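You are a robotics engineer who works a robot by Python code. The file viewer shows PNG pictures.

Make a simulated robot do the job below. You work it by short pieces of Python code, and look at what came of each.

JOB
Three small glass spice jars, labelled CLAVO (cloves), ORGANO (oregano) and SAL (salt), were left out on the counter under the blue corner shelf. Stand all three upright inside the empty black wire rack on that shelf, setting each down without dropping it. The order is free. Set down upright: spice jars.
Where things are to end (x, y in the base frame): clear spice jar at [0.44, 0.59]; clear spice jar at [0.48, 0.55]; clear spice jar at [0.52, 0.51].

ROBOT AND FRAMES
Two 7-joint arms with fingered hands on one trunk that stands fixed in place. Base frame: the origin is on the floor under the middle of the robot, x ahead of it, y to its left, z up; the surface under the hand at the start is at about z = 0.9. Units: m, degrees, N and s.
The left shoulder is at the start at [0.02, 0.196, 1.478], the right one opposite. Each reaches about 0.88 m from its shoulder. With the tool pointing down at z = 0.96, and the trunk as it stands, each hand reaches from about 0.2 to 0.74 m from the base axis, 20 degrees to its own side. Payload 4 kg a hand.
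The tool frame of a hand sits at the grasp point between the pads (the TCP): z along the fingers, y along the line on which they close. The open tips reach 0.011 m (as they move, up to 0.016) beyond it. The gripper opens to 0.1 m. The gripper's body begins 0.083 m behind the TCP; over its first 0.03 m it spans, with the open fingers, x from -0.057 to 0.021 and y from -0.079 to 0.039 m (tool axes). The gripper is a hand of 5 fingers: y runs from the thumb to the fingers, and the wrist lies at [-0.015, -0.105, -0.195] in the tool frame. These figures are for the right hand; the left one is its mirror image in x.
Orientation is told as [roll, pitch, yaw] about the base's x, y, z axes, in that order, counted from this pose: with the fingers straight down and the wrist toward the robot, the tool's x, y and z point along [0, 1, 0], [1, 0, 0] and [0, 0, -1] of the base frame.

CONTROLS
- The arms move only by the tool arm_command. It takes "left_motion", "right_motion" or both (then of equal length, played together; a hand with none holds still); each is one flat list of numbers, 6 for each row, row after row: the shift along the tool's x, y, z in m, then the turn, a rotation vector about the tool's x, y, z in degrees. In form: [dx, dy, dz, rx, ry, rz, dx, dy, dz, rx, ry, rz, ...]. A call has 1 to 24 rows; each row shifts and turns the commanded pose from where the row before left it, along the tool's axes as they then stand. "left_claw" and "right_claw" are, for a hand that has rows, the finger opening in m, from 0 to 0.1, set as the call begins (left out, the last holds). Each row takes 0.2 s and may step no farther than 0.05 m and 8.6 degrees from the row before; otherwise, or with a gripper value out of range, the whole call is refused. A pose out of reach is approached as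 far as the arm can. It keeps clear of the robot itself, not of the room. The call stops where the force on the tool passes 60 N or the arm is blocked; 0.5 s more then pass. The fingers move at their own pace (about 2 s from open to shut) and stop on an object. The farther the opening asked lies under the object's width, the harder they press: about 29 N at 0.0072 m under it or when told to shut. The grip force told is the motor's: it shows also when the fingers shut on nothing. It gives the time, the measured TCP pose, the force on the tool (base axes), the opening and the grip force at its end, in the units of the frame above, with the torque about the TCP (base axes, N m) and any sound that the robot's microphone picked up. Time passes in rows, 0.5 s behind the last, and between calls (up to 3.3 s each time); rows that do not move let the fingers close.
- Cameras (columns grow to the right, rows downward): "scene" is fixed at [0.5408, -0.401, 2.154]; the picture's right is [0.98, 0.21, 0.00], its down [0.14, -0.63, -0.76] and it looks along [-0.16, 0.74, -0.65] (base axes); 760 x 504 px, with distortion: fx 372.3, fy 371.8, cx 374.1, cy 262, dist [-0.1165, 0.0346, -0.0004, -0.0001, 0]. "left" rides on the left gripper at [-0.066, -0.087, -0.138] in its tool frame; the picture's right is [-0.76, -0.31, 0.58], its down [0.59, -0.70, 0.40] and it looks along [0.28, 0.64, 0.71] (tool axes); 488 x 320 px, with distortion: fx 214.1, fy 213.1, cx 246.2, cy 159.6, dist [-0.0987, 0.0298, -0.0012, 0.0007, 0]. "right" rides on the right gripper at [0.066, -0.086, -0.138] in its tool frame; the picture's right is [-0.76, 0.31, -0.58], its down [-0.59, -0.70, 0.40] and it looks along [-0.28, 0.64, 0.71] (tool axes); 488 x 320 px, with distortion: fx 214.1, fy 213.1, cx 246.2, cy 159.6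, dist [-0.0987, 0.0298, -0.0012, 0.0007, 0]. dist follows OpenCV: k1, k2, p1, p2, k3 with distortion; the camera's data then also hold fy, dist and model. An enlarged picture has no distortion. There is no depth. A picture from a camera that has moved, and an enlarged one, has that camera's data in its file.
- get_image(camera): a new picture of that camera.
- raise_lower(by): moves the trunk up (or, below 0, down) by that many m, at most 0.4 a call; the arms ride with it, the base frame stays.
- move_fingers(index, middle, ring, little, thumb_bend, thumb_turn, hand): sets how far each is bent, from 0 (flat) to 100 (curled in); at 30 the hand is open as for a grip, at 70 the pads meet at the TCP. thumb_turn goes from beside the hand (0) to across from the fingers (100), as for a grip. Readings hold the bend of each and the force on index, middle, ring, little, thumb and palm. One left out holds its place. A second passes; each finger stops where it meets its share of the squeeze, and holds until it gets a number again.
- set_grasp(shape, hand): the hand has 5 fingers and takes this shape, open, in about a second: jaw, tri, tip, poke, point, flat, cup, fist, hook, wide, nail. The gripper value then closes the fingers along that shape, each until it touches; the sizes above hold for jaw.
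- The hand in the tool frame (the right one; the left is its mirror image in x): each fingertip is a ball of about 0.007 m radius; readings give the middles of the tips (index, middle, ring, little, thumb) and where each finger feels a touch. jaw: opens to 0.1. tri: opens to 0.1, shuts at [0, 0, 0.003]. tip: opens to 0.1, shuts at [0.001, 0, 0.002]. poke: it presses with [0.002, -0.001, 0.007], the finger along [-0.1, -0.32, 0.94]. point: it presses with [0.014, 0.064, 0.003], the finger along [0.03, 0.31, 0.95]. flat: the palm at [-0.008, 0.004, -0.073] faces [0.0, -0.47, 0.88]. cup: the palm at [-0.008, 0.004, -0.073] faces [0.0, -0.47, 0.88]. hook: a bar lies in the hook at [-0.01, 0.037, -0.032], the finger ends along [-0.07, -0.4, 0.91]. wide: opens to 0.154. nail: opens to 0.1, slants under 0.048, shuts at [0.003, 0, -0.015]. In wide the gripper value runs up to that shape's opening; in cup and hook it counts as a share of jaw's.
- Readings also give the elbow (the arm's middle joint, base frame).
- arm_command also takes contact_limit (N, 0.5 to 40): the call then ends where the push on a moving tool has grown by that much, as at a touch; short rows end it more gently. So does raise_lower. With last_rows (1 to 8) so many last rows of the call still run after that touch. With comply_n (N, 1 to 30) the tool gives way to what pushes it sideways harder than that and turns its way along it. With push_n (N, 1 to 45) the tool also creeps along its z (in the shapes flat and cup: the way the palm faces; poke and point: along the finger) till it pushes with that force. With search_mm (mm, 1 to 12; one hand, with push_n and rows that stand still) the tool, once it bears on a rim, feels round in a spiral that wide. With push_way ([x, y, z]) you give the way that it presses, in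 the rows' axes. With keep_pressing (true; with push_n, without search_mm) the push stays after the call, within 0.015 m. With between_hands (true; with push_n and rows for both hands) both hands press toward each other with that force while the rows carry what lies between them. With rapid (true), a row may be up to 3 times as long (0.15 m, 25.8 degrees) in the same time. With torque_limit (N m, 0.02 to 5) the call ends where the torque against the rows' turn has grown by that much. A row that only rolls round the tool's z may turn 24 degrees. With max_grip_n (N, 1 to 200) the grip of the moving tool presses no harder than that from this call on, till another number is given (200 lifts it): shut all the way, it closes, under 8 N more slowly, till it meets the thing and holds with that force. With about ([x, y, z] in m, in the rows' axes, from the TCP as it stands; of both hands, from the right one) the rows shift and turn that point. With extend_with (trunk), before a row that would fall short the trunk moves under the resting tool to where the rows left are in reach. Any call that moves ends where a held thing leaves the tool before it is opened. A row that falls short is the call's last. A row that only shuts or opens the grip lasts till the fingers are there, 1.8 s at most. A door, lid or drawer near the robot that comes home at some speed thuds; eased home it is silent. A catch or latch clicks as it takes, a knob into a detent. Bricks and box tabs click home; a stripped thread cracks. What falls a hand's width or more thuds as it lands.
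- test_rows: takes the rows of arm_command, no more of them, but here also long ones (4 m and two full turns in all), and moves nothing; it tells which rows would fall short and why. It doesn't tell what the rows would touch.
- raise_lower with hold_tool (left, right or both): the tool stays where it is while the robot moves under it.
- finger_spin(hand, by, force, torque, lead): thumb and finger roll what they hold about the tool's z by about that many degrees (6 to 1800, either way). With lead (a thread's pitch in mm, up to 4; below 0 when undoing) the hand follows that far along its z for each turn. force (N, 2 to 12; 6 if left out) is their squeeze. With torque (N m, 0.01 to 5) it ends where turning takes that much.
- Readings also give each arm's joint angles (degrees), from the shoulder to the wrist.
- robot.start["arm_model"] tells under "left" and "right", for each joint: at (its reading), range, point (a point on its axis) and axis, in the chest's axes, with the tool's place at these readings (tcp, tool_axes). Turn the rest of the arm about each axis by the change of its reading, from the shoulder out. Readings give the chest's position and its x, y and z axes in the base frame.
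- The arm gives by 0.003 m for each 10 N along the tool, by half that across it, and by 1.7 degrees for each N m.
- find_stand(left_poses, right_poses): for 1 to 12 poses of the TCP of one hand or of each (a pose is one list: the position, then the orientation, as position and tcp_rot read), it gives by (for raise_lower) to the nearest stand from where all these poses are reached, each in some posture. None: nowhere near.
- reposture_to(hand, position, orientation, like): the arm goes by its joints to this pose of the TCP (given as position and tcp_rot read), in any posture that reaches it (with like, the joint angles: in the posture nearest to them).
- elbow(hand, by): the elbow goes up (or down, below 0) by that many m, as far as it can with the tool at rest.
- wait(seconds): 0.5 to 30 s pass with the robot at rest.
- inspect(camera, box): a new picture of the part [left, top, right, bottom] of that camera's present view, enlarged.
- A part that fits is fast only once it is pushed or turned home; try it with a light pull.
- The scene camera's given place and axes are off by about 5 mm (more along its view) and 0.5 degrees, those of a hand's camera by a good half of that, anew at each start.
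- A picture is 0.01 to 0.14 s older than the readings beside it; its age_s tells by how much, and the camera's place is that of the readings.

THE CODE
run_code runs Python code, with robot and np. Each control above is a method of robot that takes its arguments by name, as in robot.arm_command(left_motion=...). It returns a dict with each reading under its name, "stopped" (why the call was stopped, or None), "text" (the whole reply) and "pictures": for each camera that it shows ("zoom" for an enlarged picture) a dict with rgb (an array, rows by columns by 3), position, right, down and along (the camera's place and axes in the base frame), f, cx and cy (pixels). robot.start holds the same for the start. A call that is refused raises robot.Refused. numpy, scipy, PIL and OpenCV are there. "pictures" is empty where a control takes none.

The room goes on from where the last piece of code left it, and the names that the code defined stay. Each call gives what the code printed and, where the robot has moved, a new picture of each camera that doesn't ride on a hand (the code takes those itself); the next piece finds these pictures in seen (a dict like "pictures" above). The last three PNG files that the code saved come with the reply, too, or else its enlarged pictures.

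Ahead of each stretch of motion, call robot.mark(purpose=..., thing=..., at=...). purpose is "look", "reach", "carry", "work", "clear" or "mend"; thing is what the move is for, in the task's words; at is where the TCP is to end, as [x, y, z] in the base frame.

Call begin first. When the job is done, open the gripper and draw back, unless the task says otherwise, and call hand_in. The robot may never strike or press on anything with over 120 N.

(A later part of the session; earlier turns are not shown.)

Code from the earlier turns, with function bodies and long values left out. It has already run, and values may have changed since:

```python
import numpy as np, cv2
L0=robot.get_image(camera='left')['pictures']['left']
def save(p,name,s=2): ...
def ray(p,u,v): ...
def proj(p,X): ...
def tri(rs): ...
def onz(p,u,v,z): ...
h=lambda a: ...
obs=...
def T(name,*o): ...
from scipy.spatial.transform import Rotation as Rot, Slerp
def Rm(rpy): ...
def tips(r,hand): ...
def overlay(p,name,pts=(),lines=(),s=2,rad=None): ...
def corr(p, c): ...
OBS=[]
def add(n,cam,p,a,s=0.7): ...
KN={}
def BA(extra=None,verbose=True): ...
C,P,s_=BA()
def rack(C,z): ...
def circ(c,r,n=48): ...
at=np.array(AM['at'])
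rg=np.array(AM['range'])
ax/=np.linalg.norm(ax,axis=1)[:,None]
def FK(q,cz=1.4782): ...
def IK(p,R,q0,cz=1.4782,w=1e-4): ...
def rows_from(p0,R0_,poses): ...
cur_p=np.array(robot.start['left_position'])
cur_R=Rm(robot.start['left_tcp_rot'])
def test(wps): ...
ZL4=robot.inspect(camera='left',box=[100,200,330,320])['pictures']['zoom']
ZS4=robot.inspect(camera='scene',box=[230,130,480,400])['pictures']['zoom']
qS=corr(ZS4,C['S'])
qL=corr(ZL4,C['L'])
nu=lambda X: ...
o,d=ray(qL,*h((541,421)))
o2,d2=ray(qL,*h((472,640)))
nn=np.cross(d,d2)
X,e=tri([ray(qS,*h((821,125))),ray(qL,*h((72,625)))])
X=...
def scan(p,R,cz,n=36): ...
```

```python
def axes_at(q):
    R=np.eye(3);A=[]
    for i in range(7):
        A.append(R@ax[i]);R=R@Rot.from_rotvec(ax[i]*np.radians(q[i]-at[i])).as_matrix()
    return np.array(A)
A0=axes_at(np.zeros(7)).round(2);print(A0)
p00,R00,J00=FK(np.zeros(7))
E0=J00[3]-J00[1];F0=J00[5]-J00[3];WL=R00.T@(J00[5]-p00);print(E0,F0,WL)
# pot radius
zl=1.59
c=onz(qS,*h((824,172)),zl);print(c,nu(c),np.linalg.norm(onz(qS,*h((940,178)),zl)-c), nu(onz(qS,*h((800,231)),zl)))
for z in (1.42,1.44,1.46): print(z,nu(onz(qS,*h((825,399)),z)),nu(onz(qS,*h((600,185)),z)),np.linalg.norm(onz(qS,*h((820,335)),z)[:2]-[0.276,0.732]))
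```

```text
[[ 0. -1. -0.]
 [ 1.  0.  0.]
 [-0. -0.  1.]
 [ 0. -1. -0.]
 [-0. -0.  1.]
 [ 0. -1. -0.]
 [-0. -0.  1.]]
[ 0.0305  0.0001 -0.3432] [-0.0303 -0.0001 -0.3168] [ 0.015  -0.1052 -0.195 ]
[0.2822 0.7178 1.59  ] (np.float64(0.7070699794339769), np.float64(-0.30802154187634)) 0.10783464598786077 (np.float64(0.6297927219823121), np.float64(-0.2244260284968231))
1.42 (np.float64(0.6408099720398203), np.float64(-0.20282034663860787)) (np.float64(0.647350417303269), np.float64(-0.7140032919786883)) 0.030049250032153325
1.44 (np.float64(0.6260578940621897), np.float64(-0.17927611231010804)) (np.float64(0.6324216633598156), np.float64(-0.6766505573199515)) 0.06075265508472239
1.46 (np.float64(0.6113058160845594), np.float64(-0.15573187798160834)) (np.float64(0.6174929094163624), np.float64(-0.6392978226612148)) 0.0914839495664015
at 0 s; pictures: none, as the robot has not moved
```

```python
def Ry(a): c,s=np.cos(a),np.sin(a);return np.array([[c,0,s],[0,1,0],[-s,0,c]])
def ikall(p,R,cz,sw):
    S=np.array([0.0196,0.196,cz]);W=p+R@WL;v=W-S;D=np.linalg.norm(v)
    L1=np.linalg.norm(E0);L2=np.linalg.norm(F0)
    c=(D*D-L1*L1-L2*L2)/(2*L1*L2)
    if abs(c)>1: return None
    q4=np.arccos(c)+np.arctan2(0.0305,0.3432)+np.arctan2(0.0303,0.3168)
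    w0=E0+Ry(-q4)@F0
    e=v/D; dn=np.array([0,0,-1.]);a=dn-e*(dn@e);a/=np.linalg.norm(a);b=np.cross(e,a)
    e0=w0/np.linalg.norm(w0);a0=E0-e0*(E0@e0);a0/=np.linalg.norm(a0)
    B0=np.c_[e0,a0,np.cross(e0,a0)]
    out=[]
    for s in sw:
        aa=a*np.cos(s)+b*np.sin(s)
        Rs=np.c_[e,aa,np.cross(e,aa)]@B0.T
        y,x,z=Rot.from_matrix(Rs).as_euler('YXZ',degrees=True)
        sh=[(-y,x,z),(-y+180,180-x,z+180)]
        Rw=(Rs@Ry(-q4)).T@R@R00.T
        z1,y1,z2=Rot.from_matrix(Rw).as_euler('ZYZ',degrees=True)
        wr=(z1,-y1,z2)
        qs=[]
        for s3 in sh:
            q=np.array([*s3,np.degrees(q4),*wr]);q=(q+180)%360-180
            qs.append((q,np.min(np.minimum(q-rg[:,0],rg[:,1]-q))))
        out.append((qs,S+Rs@E0))
    return out
sw=np.radians(np.arange(0,181,10))
def show(ps,cz=1.4782):
    o=ikall(np.array(ps[:3]),Rm(ps[3:]),cz,sw)
    if o is None: print(ps,'far');return
    for b in (0,1): print(str(ps).ljust(32) if b==0 else ' '*32,'AB'[b],' '.join(('%3d'%x[0][b][1] if x[0][b][1]>0 else '  .') for x in o), int(o[0][0][0][0][3]))
print(' '*34,' '.join('%3d'%x for x in np.degrees(sw).round()))
for ps in [[0.57,0.129,1.0,0,0,0],[0.57,0.129,1.0,0,0,30],[0.406,0.24,1.0,0,0,10],[0.45,0.25,1.15,0,0,10],[0.42,0.33,1.3,0,0,20],[0.42,0.35,1.4,0,0,25],[0.41,0.37,1.5,0,0,30],[0.41,0.39,1.6,0,0,35],[0.42,0.42,1.7,0,0,40],[0.52,0.51,1.69,0,0,45],[0.52,0.51,1.61,0,0,45],[0.44,0.59,1.69,0,0,45],[0.44,0.59,1.61,0,0,45],[0.25,0.289,1.754,0,0,0],[0.3,0.45,1.55,0,0,0],[0.3,0.48,1.35,0,0,0],[0.3,0.48,1.25,0,0,0]]:
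    show(ps)
```

```text
0  10  20  30  40  50  60  70  80  90 100 110 120 130 140 150 160 170 180
[0.57, 0.129, 1.0, 0, 0, 0]      A  20  27  33  39  44  49  53  55  57  52  40  29  18   8   .   .   .   .   . 84
                                 B   .   .   .   .   .   .   .   .   .   .   .   .   .   .   .   .   .   .   . 84
[0.57, 0.129, 1.0, 0, 0, 30]     A  18  24  30  35  35  35  36  37  40  43  38  28  18   9   0   .   .   .   . 80
                                 B   .   .   .   .   .   .   .   .   .   .   .   .   .   .   .   .   .   .   . 80
[0.406, 0.24, 1.0, 0, 0, 10]     A  21  27  27  27  27  27  27  27  27  27  27  27  14   1   .   .   .   .   . 116
                                 B   .   .   .   .   .   .   .   .   .   .   .   .   .   .   .   .   .   .   . 116
[0.45, 0.25, 1.15, 0, 0, 10]     A  17  17  17  17  17  17  17  17  17  17  17  17   3   .   .   .   .   .   . 126
                                 B   .   .   .   .   .   .   .   .   .   .   .   .   .   5   8   .   .   .   . 126
[0.42, 0.33, 1.3, 0, 0, 20]      A   .   .   .   .   0   6  10  10  10  10   .   .   .   .   .   .   .   .   . 133
                                 B   .   .   .   .   .   .   .   .   .   .  10  10  10  10  10   1   .   .   . 133
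[0.42, 0.35, 1.4, 0, 0, 25]      A   .   .   .   .   .   .   4  12  15  15   .   .   .   .   .   .   .   .   . 128
                                 B   .   .   .   .   .   .   .   .   .  15  15  15  15  13   4   .   .   .   . 128
[0.41, 0.37, 1.5, 0, 0, 30]      A   .   .   .   .   .   .   .   5  14   2   .   .   .   .   .   .   .   .   . 119
                                 B   .   .   .   .   .   .   .   .  14  23  24  23  15   7   .   .   .   .   . 119
[0.41, 0.39, 1.6, 0, 0, 35]      A   .   .   .   .   .   .   .   0   8   1   .   .   .   .   .   .   .   .   . 103
                                 B   .   .   .   .   .   .   .   0   8  16  23  17   9   2   .   .   .   .   . 103
[0.42, 0.42, 1.7, 0, 0, 40]      A   .   .   .   .   .   .   .   .   3   4   .   .   .   .   .   .   .   .   . 79
                                 B   .   .   .   .   .   .   .   .   3  10  14   9   3   .   .   .   .   .   . 79
[0.52, 0.51, 1.69, 0, 0, 45]     A   .   .   .   .   1   4   7  10  14  18  17   6   .   .   .   .   .   .   . 45
                                 B   .   .   .   .   1   4   7  10  11  10   8   5   2   .   .   .   .   .   . 45
[0.52, 0.51, 1.61, 0, 0, 45]     A   .   .   .   .   .   1   6  11  16  22  12   0   .   .   .   .   .   .   . 66
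                                 B   .   .   .   .   .   .   3  11  16  21  18  14   9   4   .   .   .   .   . 66
[0.44, 0.59, 1.69, 0, 0, 45]     A   .   .   .   .   1   4   8  12  13   8   .   .   .   .   .   .   .   .   . 50
                                 B   .   .   .   .   1   4   8  12  16  18  14  11   7   2   .   .   .   .   . 50
[0.44, 0.59, 1.61, 0, 0, 45]     A   .   .   .   .   .   4   9  14   9   0   .   .   .   .   .   .   .   .   . 70
                                 B   .   .   .   .   .   4   9  14  20  26  23  17  12   6   1   .   .   .   . 70
[0.25, 0.289, 1.754, 0, 0, 0]    A   .   .   .   .   .   .   .   .   .   .   .   .   .   .   .   .   .   .   . 92
                                 B   .   .   .   .   .   .   1   7  13  10   3   .   .   .   .   .   .   .   . 92
[0.3, 0.45, 1.55, 0, 0, 0]       A   .   .   .   .   1   .   .   .   .   .   .   .   .   .   .   .   .   .   . 112
                                 B   .   .   .   .   .  10  18  26  29  22  14   7   0   .   .   .   .   .   . 112
[0.3, 0.48, 1.35, 0, 0, 0]       A   .   .   .   2  11  17  17   0   .   .   .   .   .   .   .   .   .   .   0 126
                                 B   .   .   .   .   6  17  17  17  17  17  17  17  14   9   4   .   .   .   . 126
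[0.3, 0.48, 1.25, 0, 0, 0]       A   .   .   4  11  16  16  16  12   .   .   .   .   .   .   .   .   .   1   9 127
                                 B   .   .   .   1   8  13  16  16  16  16  16  16  16  16  16  12   7   2   . 127
at 0 s; pictures: none, as the robot has not moved
```

```python
def tt(wps):
    r=test(wps); return r['text'].split('\nleft fingertips')[0]
for mid in ([0.22,0.48],[0.28,0.42],[0.33,0.36],[0.25,0.40],[0.2,0.55]):
  for yaw in (0,25,45):
    wps=[[mid[0],mid[1],1.5,0,0,yaw],[mid[0],mid[1],1.25,0,0,yaw],[0.38,0.27,1.10,0,0,10],[0.406,0.24,1.0,0,0,10]]
    print(mid,yaw,tt(wps))
```

```text
[0.22, 0.48] 0 every row is in reach
[0.22, 0.48] 25 left hand would fall short: row 3 (row 3: joint 4 at its end (1 is at the shoulder); short by 0.262 m and 13.0 degrees; another posture of the arm reaches the last pose; with extend_with the robot looks for a place from which the rows are in reach)
[0.22, 0.48] 45 left hand would fall short: row 2, 3, 4 (row 2: joint 4 at its end (1 is at the shoulder); short by 0.12 m and 0.0 degrees; another posture of the arm reaches the last pose; with extend_with the robot looks for a place from which the rows are in reach)
[0.28, 0.42] 0 every row is in reach
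[0.28, 0.42] 25 left hand would fall short: row 2, 3, 4 (row 2: joint 4 at its end (1 is at the shoulder); short by 0.117 m and 0.0 degrees; another posture of the arm reaches the last pose; with extend_with the robot looks for a place from which the rows are in reach)
[0.28, 0.42] 45 left hand would fall short: row 2, 3, 4 (row 2: joint 4 at its end (1 is at the shoulder); short by 0.149 m and 0.0 degrees; another posture of the arm reaches the last pose; with extend_with the robot looks for a place from which the rows are in reach)
[0.33, 0.36] 0 every row is in reach
[0.33, 0.36] 25 left hand would fall short: row 2, 3 (row 2: joint 4 at its end (1 is at the shoulder); short by 0.121 m and 0.0 degrees; another posture of the arm reaches the last pose; with extend_with the robot looks for a place from which the rows are in reach)
[0.33, 0.36] 45 left hand would fall short: row 2, 3, 4 (row 2: joint 4 at its end (1 is at the shoulder); short by 0.121 m and 0.0 degrees; another posture of the arm reaches the last pose; with extend_with the robot looks for a place from which the rows are in reach)
[0.25, 0.4] 0 left hand would fall short: row 2, 3, 4 (row 2: joint 4 at its end (1 is at the shoulder); short by 0.111 m and 0.0 degrees; another posture of the arm reaches the last pose; with extend_with the robot looks for a place from which the rows are in reach)
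[0.25, 0.4] 25 left hand would fall short: row 2, 3, 4 (row 2: joint 4 at its end (1 is at the shoulder); short by 0.184 m and 0.0 degrees; another posture of the arm reaches the last pose; with extend_with the robot looks for a place from which the rows are in reach)
[0.25, 0.4] 45 left hand would fall short: row 2, 3, 4 (row 2: joint 4 at its end (1 is at the shoulder); short by 0.2 m and 0.0 degrees; another posture of the arm reaches the last pose; with extend_with the robot looks for a place from which the rows are in reach)
[0.2, 0.55] 0 every row is in reach
[0.2, 0.55] 25 every row is in reach
[0.2, 0.55] 45 every row is in reach
at 0 s; pictures: scene
```

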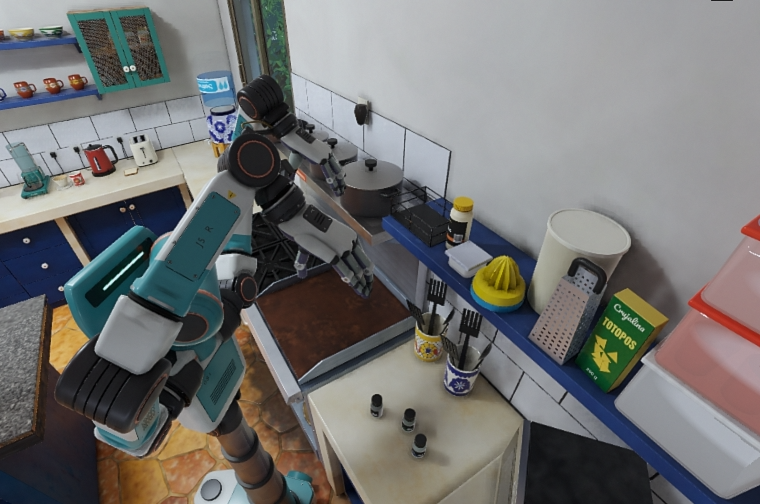

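```python
import re,time
def tt(wps,dz=0):
    w2=[[w[0],w[1],w[2]-dz]+list(w[3:]) for w in wps]
    t=test(w2)['text'].split('\nleft fingertips')[0]
    return t.replace('left hand would fall short: ','').replace('; with extend_with the robot looks for a place from which the rows are in reach','').replace(' (1 is at the shoulder)','')
down0=[[0.28,0.42,1.5,0,0,0],[0.28,0.42,1.27,0,0,0],[0.39,0.27,1.10,0,0,0]]
t0=time.time()
for dz in (0,0.07):
  for name,up in {
   'direct':[[0.40,0.30,1.25,0,0,10],[0.38,0.36,1.5,0,0,20],[0.39,0.40,1.68,0,0,30]],
   'direct0':[[0.40,0.30,1.25,0,0,0],[0.38,0.36,1.5,0,0,0],[0.39,0.40,1.68,0,0,15]],
   'left':[[0.30,0.42,1.25,0,0,0],[0.28,0.44,1.5,0,0,0],[0.33,0.46,1.68,0,0,20]],
   'left2':[[0.24,0.50,1.25,0,0,20],[0.22,0.52,1.5,0,0,25],[0.30,0.50,1.68,0,0,30]],
   'fwd':[[0.46,0.25,1.25,0,0,10],[0.45,0.30,1.5,0,0,20],[0.44,0.36,1.68,0,0,30]]}.items():
    for ys in (30,45):
        place=[[0.47,0.47,1.70,0,0,ys],[0.52,0.51,1.69,0,0,ys],[0.52,0.51,1.61,0,0,ys],[0.51,0.50,1.65,0,0,ys]]
        wps=down0+up+place+up[::-1]+[[0.50,0.23,1.1,0,0,0]]
        print(dz,name,ys,tt(wps,dz))
print(time.time()-t0)
```

```text
0 direct 30 every row is in reach
0 direct 45 every row is in reach
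0 direct0 30 every row is in reach
0 direct0 45 every row is in reach
0 left 30 every row is in reach
0 left 45 every row is in reach
0 left2 30 every row is in reach
0 left2 45 every row is in reach
0 fwd 30 every row is in reach
0 fwd 45 every row is in reach
0.07 direct 30 every row is in reach
0.07 direct 45 every row is in reach
0.07 direct0 30 every row is in reach
0.07 direct0 45 every row is in reach
0.07 left 30 every row is in reach
0.07 left 45 every row is in reach
0.07 left2 30 every row is in reach
0.07 left2 45 every row is in reach
0.07 fwd 30 every row is in reach
0.07 fwd 45 every row is in reach
13.268736124038696
at 0 s; pictures: scene
```

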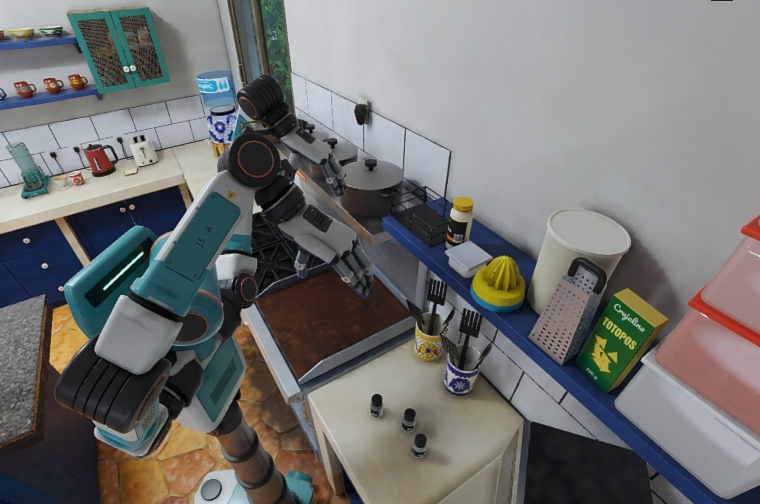

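```python
from scipy.interpolate import PchipInterpolator, CubicSpline
def smooth(wps,vmax=0.047,n=None,ease=(3,3),v0=0.0,v1=0.0):
    W=np.array(wps,float)
    s=np.r_[0,np.cumsum(np.linalg.norm(np.diff(W[:,:3],axis=0),axis=1))]
    cs=PchipInterpolator(s,W,axis=0)
    ss=np.linspace(0,s[-1],800);D=cs(ss)
    al=np.r_[0,np.cumsum(np.linalg.norm(np.diff(D[:,:3],axis=0),axis=1))];Ltot=al[-1]
    def prof(n):
        i=np.arange(n); return np.minimum(1,np.minimum((i+1)/(ease[0]+1),(n-i)/(ease[1]+1)))
    if n is None:
        n=2
        while Ltot/prof(n).sum()>vmax: n+=1
    v=prof(n); a=np.cumsum(v)/v.sum()*Ltot
    return cs(np.interp(a,al,ss))
def mk(path,p0,R0_): return rows_from(p0,R0_,[(w[:3],Rm(w[3:])) for w in path])
def chk(rows):
    a=np.array(rows).reshape(-1,6); return len(a),np.linalg.norm(a[:,:3],axis=1).max().round(4),np.linalg.norm(a[:,3:],axis=1).max().round(1)
cmd=np.r_[robot.start['left_position'],robot.start['left_tcp_rot']]
YP=10
def tcp_for(X,yaw,dx=0.0025):  # jar axis lies at tool x=+dx
    return np.array(X[:2])-dx*Rm([0,0,yaw])[:2,0]
g=tcp_for(P['sal'],YP)
for mid in ([0.28,0.42],[0.30,0.41],[0.31,0.39],[0.33,0.37]):
    wps=[cmd,[mid[0]-0.005,mid[1]-0.02,1.55,0,0,0],[mid[0]+0.01,mid[1],1.30,0,0,0],[0.45,0.25,1.14,0,0,4],[g[0]-0.008,g[1]+0.006,1.075,0,0,YP]]
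    path=smooth(wps,vmax=0.049,ease=(2,2));rows=mk(path,cmd[:3],Rm(cmd[3:]));print(mid,chk(rows))
    if len(path)<=24: print(robot.test_rows(left_motion=rows)['text'].split('\n')[0])
for ps in ([0.44,0.59,1.61,0,0,40],[0.52,0.51,1.61,0,0,40],[0.39,0.38,1.5,0,0,20]):
    o=ikall(np.array(ps[:3]),Rm(ps[3:]),1.478,np.radians([40,60,80,100]))
    print([(x[1].round(3),round(nu(x[1])[0],3)) for x in o])
```

```text
[0.28, 0.42] (22, np.float64(0.0478), np.float64(1.8))
every row is in reach
[0.3, 0.41] (22, np.float64(0.0468), np.float64(1.7))
every row is in reach
[0.31, 0.39] (21, np.float64(0.048), np.float64(1.8))
every row is in reach
[0.33, 0.37] (21, np.float64(0.0469), np.float64(1.7))
every row is in reach
[(array([0.168, 0.499, 1.546]), np.float64(0.472)), (array([0.124, 0.507, 1.582]), np.float64(0.446)), (array([0.089, 0.499, 1.627]), np.float64(0.416)), (array([0.066, 0.476, 1.674]), np.float64(0.383))]
[(array([0.238, 0.452, 1.551]), np.float64(0.488)), (array([0.2  , 0.469, 1.585]), np.float64(0.473)), (array([0.166, 0.47 , 1.627]), np.float64(0.45)), (array([0.14 , 0.454, 1.672]), np.float64(0.42))]
[(array([0.18 , 0.497, 1.429]), np.float64(0.479)), (array([0.113, 0.527, 1.488]), np.float64(0.453)), (array([0.053, 0.529, 1.561]), np.float64(0.411)), (array([0.007, 0.501, 1.638]), np.float64(0.359))]
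at 0 s; pictures: scene
```

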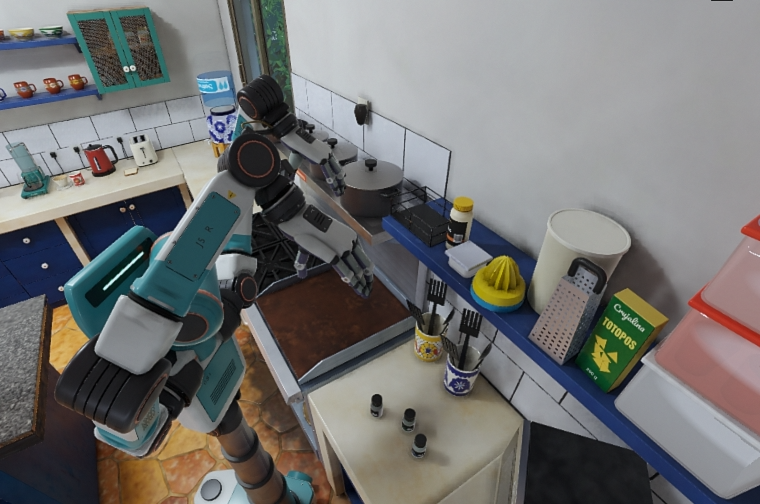

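```python
def brief(r):
    for k in ('stopped','t','left_position','left_tcp_rot','left_wrist_force','left_torque','left_width','left_finger_force','left_finger forces','left_fingertips','left_joint angles','left_elbow','chest position'): print(' ',k,r.get(k))
    known=set(robot.start.keys())
    for k in r:
        if k not in known: print('  +',k,r[k])
def go(path,**kw):
    global cmd,last
    rows=mk(path,cmd[:3],Rm(cmd[3:]))
    r=robot.arm_command(left_motion=rows,**kw); last=r
    m=np.r_[r['left_position'],r['left_tcp_rot']]
    cmd=np.array(path[-1],float) if not r['stopped'] else m
    print('aim',np.array(path[-1]).round(4),'err',(m-path[-1]).round(4)); brief(r)
    return r
mid=[0.30,0.41]
wps=[cmd,[mid[0]-0.005,mid[1]-0.02,1.55,0,0,0],[mid[0]+0.01,mid[1],1.30,0,0,0],[0.45,0.25,1.14,0,0,4],[g[0]-0.008,g[1]+0.006,1.075,0,0,YP]]
path=smooth(wps,n=24,ease=(3,3));print(chk(mk(path,cmd[:3],Rm(cmd[3:]))))
t=robot.test_rows(left_motion=mk(path,cmd[:3],Rm(cmd[3:])))['text'];print(t)
assert t.startswith('every')
robot.mark(purpose='reach',thing='SAL spice jar',at=[float(g[0]),float(g[1]),1.003])
r=go(path,left_claw=0.062)
print(r['pictures'].keys())
L1=robot.get_image(camera='left')['pictures']['left']
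overlay(corr(L1,C['L']),'a.png',lines=[circ(P[k],0.018) for k in obs])
```

```text
(24, np.float64(0.0446), np.float64(1.6))
every row is in reach
left fingertips at the last pose, as now bent (base frame): [[0.619, 0.136, 1.076], [0.618, 0.153, 1.072], [0.616, 0.17, 1.076], [0.608, 0.184, 1.097], [0.506, 0.122, 1.073]]
aim [ 0.5625  0.1326  1.075   0.      0.     10.    ] err [ 0.0034 -0.0028  0.0016  0.3     0.     -0.1   ]
  stopped None
  t 5.5
  left_position [0.5659, 0.1298, 1.0766]
  left_tcp_rot [0.3, 0.0, 9.9]
  left_wrist_force [-0.6, 0.0, -0.1]
  left_torque [0.0, 0.01, -0.02]
  left_width 0.0616
  left_finger_force 0.1
  left_finger forces [0.0, 0.0, 0.0, 0.1, 0.0, 0.0]
  left_fingertips [[-0.0058, 0.0381, 0.0037], [0.0106, 0.0373, 0.0049], [0.0262, 0.0389, 0.0015], [0.0428, 0.0382, -0.0145], [0.0001, -0.0386, 0.0029]]
  left_joint angles [26.8, 17.0, -30.8, 95.1, 4.2, -81.3, 40.4]
  left_elbow [0.195, 0.2812, 1.1923]
  chest position [0.0002, 0.0003, 1.4785]
  + left joints allow a turn about the tool's z of [140.0, -120.0]
dict_keys([])
at 5 s; pictures: scene, a.png
```

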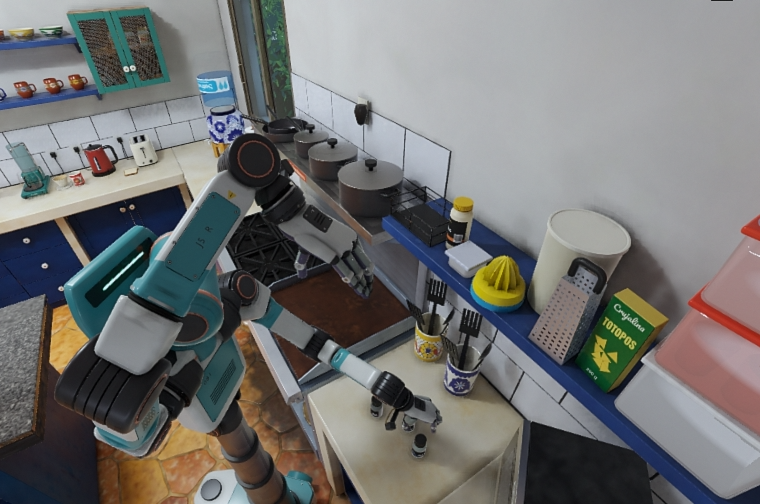

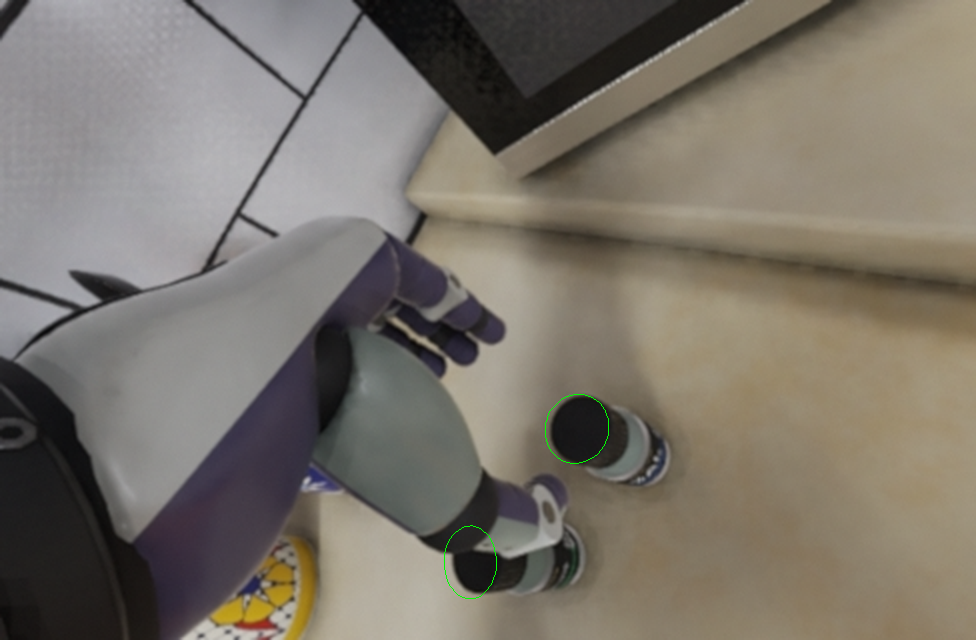

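```python
rr=robot.inspect(camera='left',box=[215,185,345,305]);ZL5=rr['pictures']['zoom'];print(rr['text'])
ZS5=robot.inspect(camera='scene',box=[365,385,455,465])['pictures']['zoom']
print(ZL5['position'],L1['position'], np.array(last['left_position'])+Rm(last['left_tcp_rot'])@(Rm(robot.start['left_tcp_rot']).T@(L0['position']-robot.start['left_position'])))
save(ZL5,'a.png',3)
overlay(corr(ZS5,C['S']),'b.png',tips(last,'left'),rad=0.007)
```

```text
2.47 times; it has an f, cx and cy of its own
[0.4933 0.0492 1.2136] [0.4933 0.0492 1.2136] [0.4914 0.0478 1.2134]
at 5 s; pictures: a.png, b.png
```

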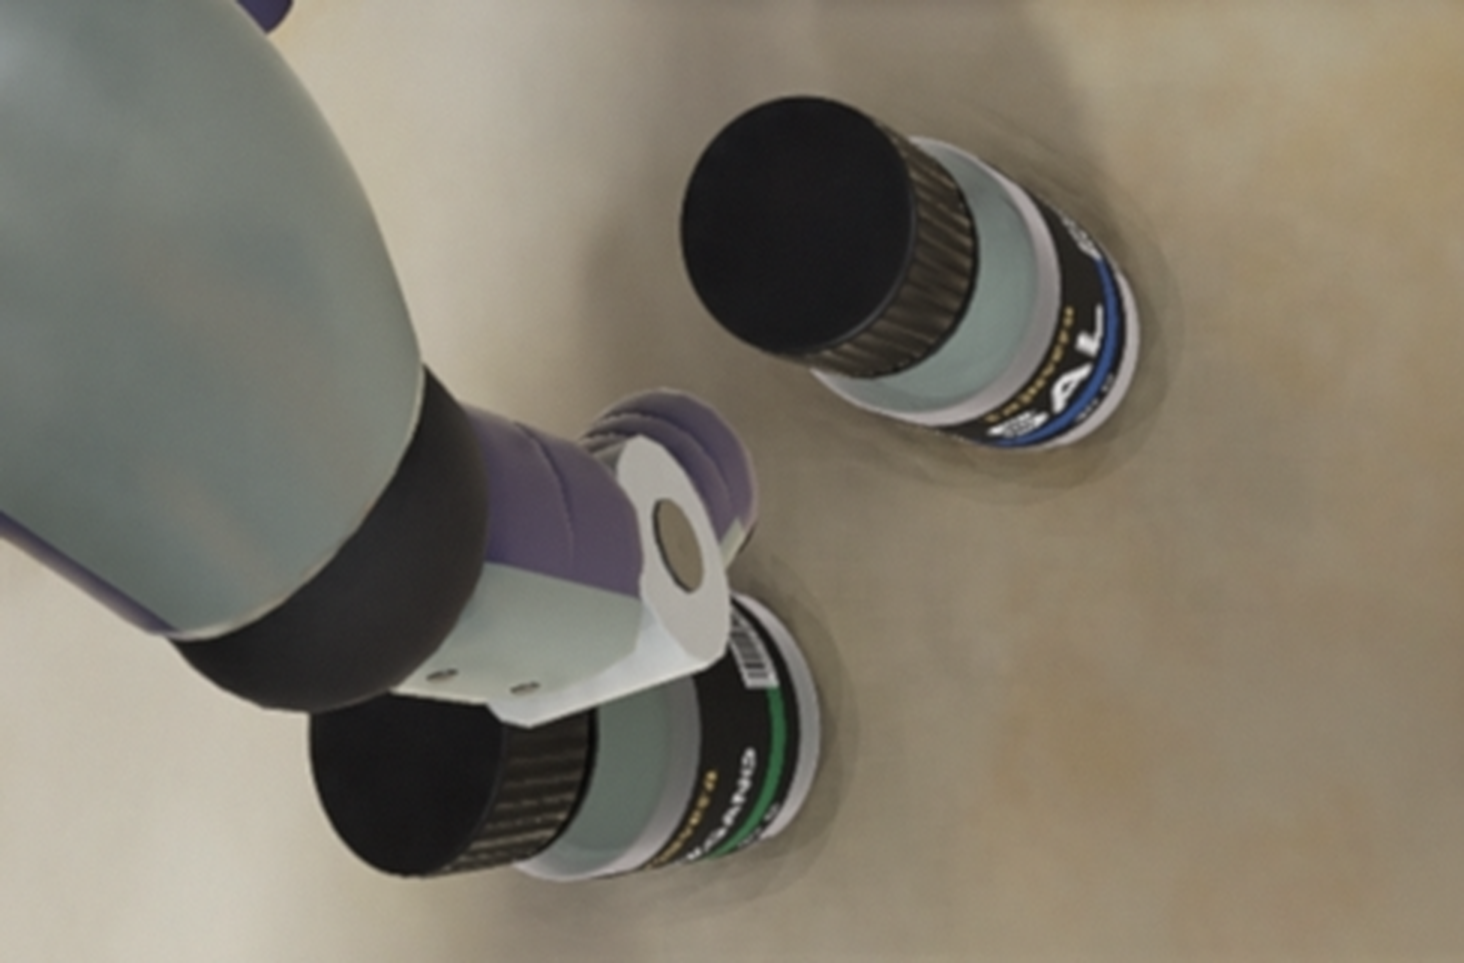

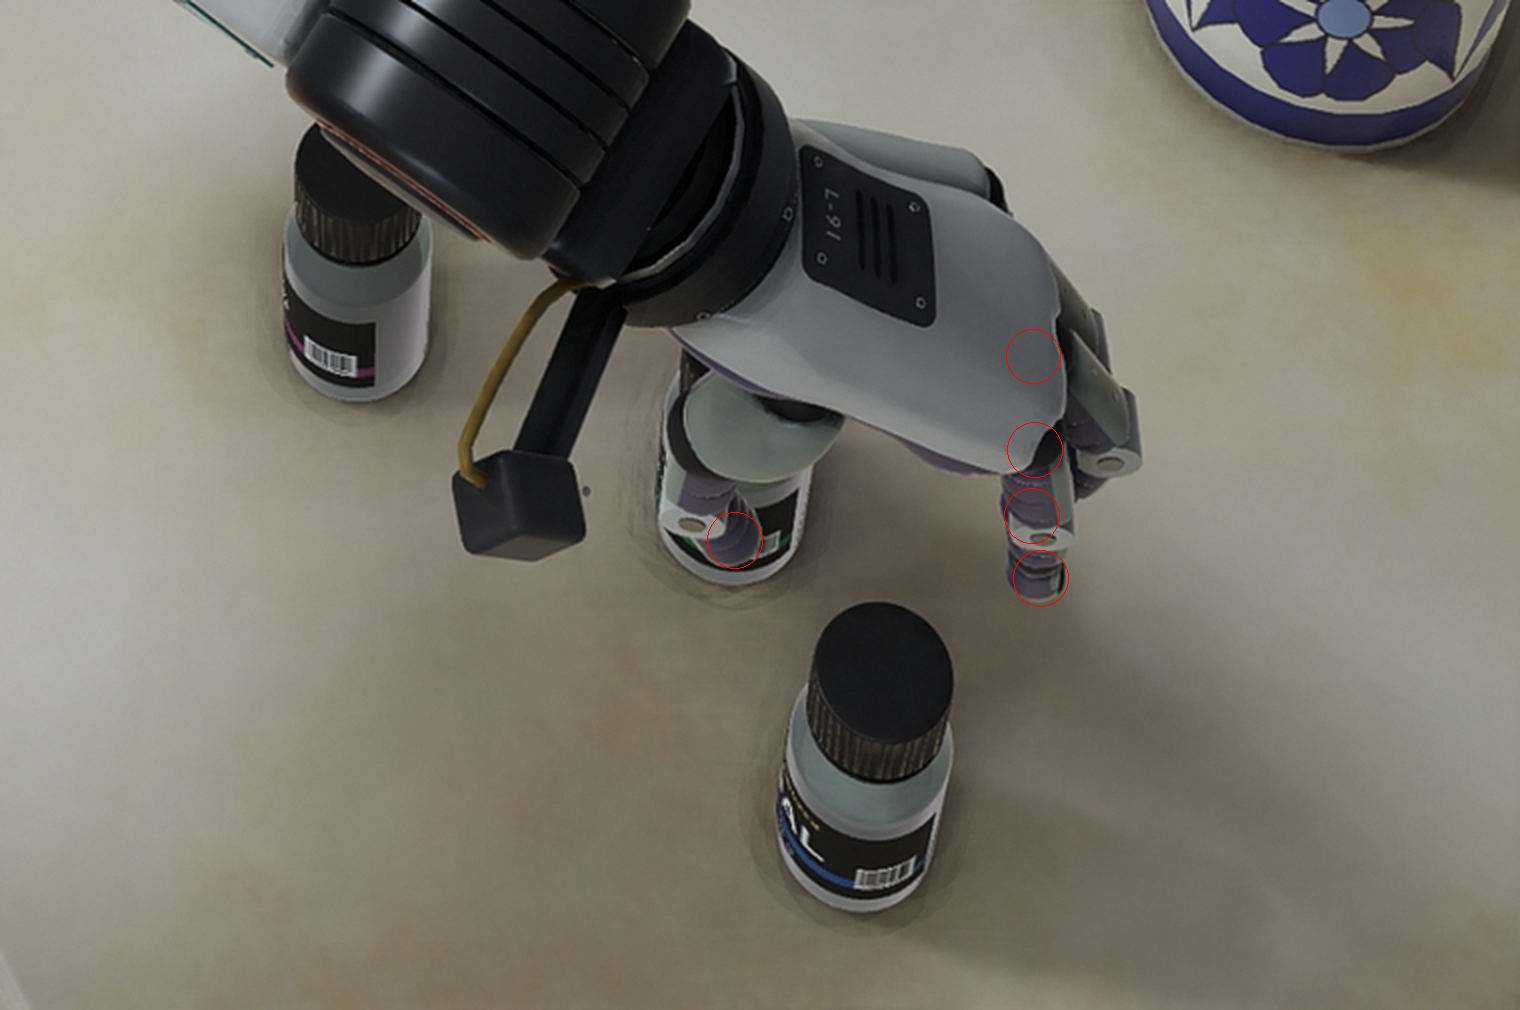

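```python
def add3(n,cam,p,a,s): OBS.append((n,cam,p,np.array([(a[0]+.5)/3-.5,(a[1]+.5)/3-.5]),s))
add3('sal','L',ZL5,(798,224),2.0)
add3('oreg','L',ZL5,(407,748),4.0)
tl1=tips(last,'left');KN['l_in1']=tl1[0];KN['l_th1']=tl1[4]
add('l_in1','S',ZS5,(1037,574),3);add('l_th1','S',ZS5,(733,538),3)
add3('l_th1','L',ZL5,(672,478),8);add('l_in1','L',L1,(489,328),2)
C,P,s_=BA();print(s_.fun[-20:].round(1))
def jarlines(X,rc=0.0175,rb=0.022,H=0.095): return [circ(X,rc),circ(X-[0,0,0.024],rc),circ(X-[0,0,0.041],rb),circ(X-[0,0,H],rb)]
overlay(corr(ZL5,C['L']),'a.png',tl1,sum([jarlines(P[k]) for k in ('sal','oreg')],[]),s=3,rad=0.007)
overlay(corr(ZS5,C['S']),'b.png',tl1,sum([jarlines(P[k]) for k in obs],[]),rad=0.007)
```

```text
cost 8.051724931421386 96
S [-0.0021 -0.0024 -0.0087] [ 0.6545 -0.1586 -0.0515]
L [-0.0021  0.0003  0.0035] [-0.119   0.0576  0.3808]
R [0.     0.0009 0.0014] [-0.078   0.1679 -0.2994]
clavo [0.4054 0.241  1.0038] [0.0011 0.0021 0.0035]
f1 [0.6539 0.5239 1.2156] [0.0022 0.004  0.0046]
f2 [0.7184 0.4992 1.2188] [0.0024 0.0039 0.0045]
gFL [0.7607 0.1614 1.523 ] [0.0016 0.002  0.002 ]
gFR [0.8234 0.0986 1.5233] [0.0018 0.002  0.0021]
jt [0.6961 0.2939 1.6353] [0.0017 0.0021 0.0018]
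oreg [0.5235 0.2108 1.0037] [0.0011 0.0021 0.0034]
rFR [0.515 0.44  1.523] [0.0016 0.003  0.0022]
sal [0.5706 0.13   1.0037] [0.0011 0.0018 0.0034]
[ 0.2  0.4  0.2 -0.2 -0.4 -0.  -0.6 -0.6  0.5 -0.3  0.2 -0.6 -0.2  0.2
  0.7  0.4  0.2 -0.1 -0.2  0. ]
at 5 s; pictures: a.png, b.png
```

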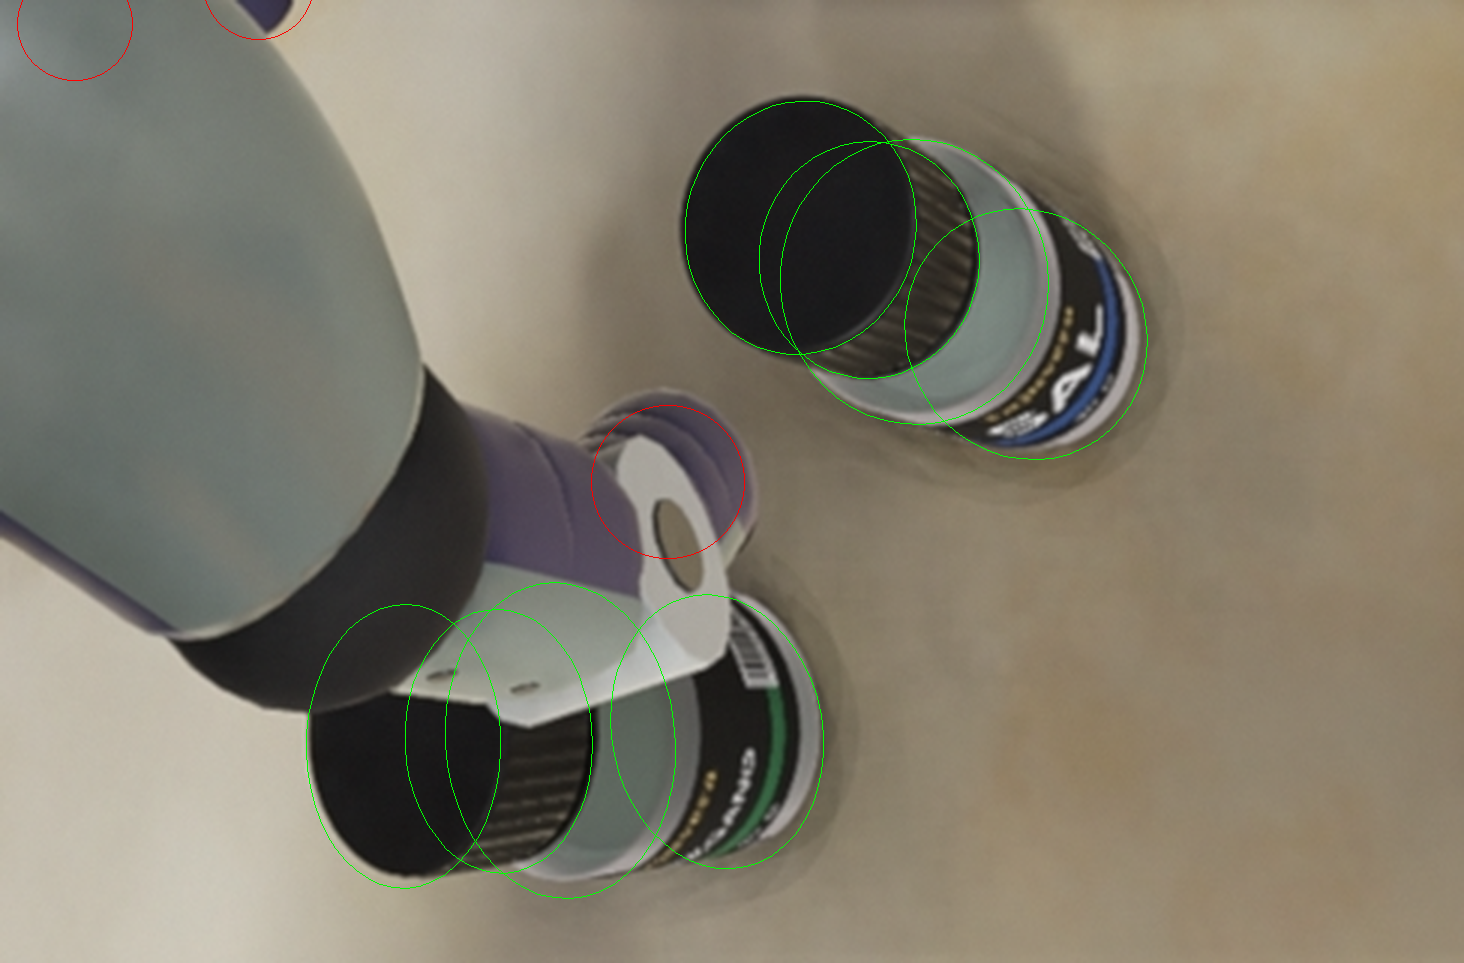

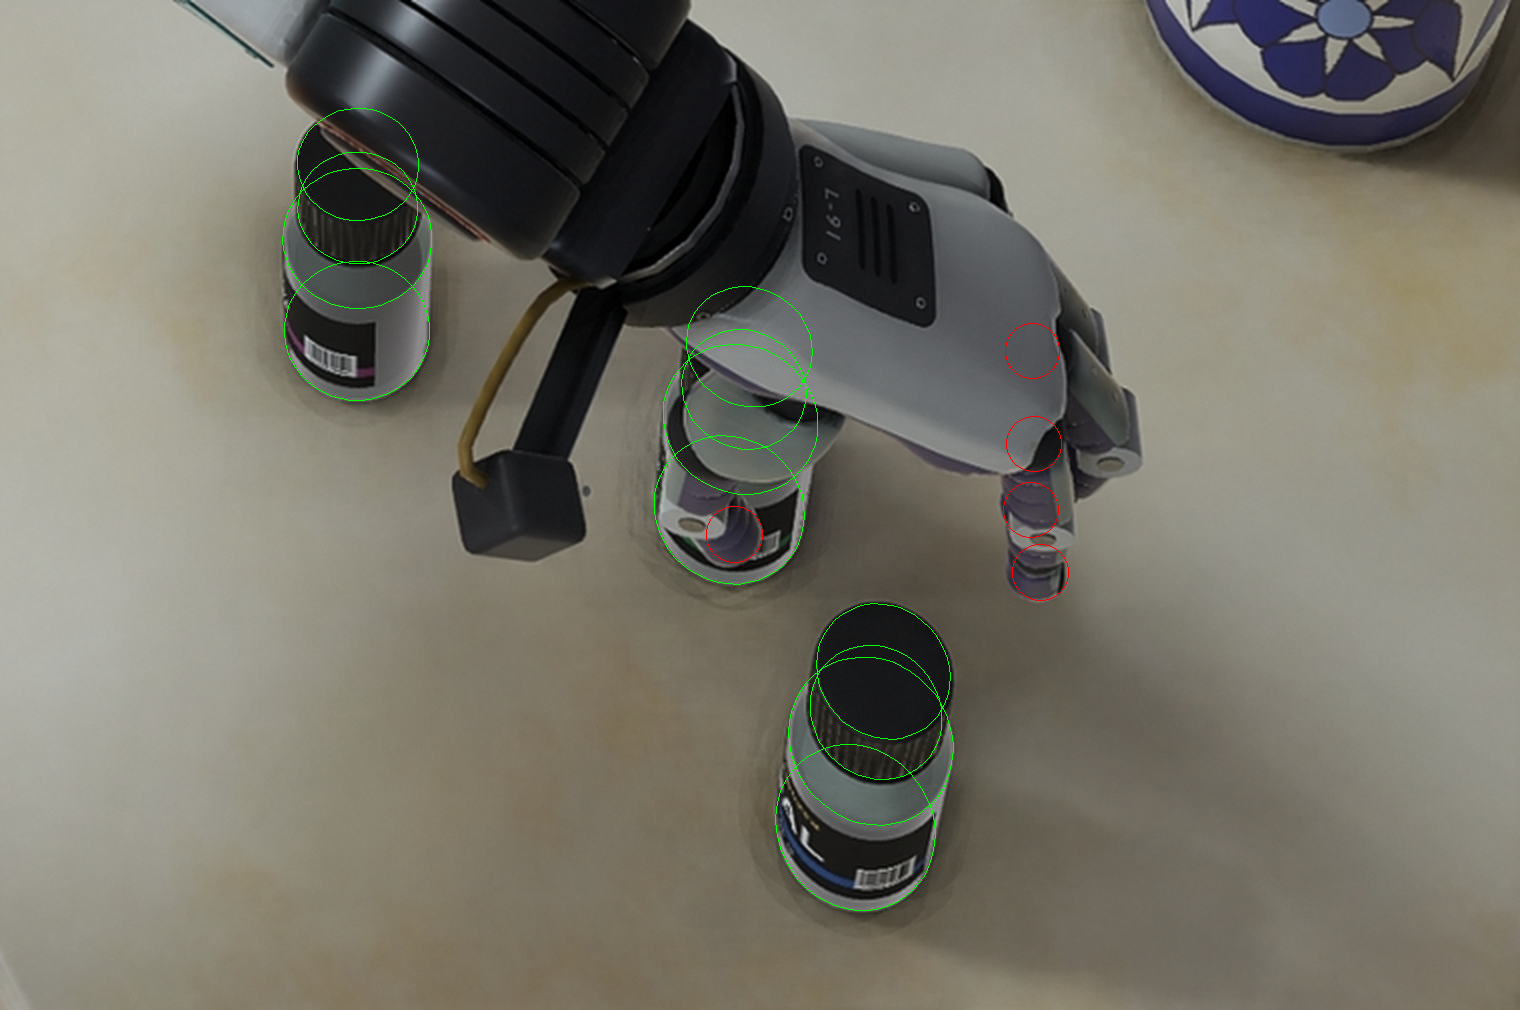

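```python
g=tcp_for(P['sal'],YP);print(g)
cmd=np.r_[np.array(last['left_position'])+[0.0005,0.0005,0],0.2,0,9.9]
path=smooth([cmd,[g[0],g[1],1.035,0,0,YP],[g[0],g[1],0.994,0,0,YP]],n=5,ease=(1,2))
r=go(path)
ZL6=robot.inspect(camera='left',box=[205,140,335,275])['pictures']['zoom']
ZS6=robot.inspect(camera='scene',box=[380,400,455,465])['pictures']['zoom']
overlay(corr(ZL6,C['L']),'a.png',tips(r,'left'),jarlines(P['sal'],0.018),s=3,rad=0.007)
overlay(corr(ZS6,C['S']),'b.png',tips(r,'left'),jarlines(P['sal'],0.018),rad=0.007)
```

```text
[0.571  0.1275]
aim [ 0.571   0.1275  0.994   0.      0.     10.    ] err [ 0.0012  0.0018 -0.0017 -0.1     0.1    -0.1   ]
  stopped None
  t 6.9
  left_position [0.5722, 0.1293, 0.9923]
  left_tcp_rot [-0.1, 0.1, 9.9]
  left_wrist_force [0.2, 0.4, -0.3]
  left_torque [-0.01, 0.04, 0.02]
  left_width 0.0616
  left_finger_force 0.1
  left_finger forces [0.0, 0.0, 0.0, 0.1, 0.1, 0.0]
  left_fingertips [[-0.0058, 0.0381, 0.0037], [0.0106, 0.0373, 0.0049], [0.0262, 0.0389, 0.0015], [0.0428, 0.0382, -0.0145], [0.0001, -0.0386, 0.0029]]
  left_joint angles [23.9, 14.8, -32.0, 82.9, 0.8, -67.4, 42.2]
  left_elbow [0.1815, 0.2685, 1.1813]
  chest position [0.0004, 0.0002, 1.4785]
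  + left joints allow a turn about the tool's z of [110.0, -100.0]
at 7 s; pictures: scene, a.png, b.png
```

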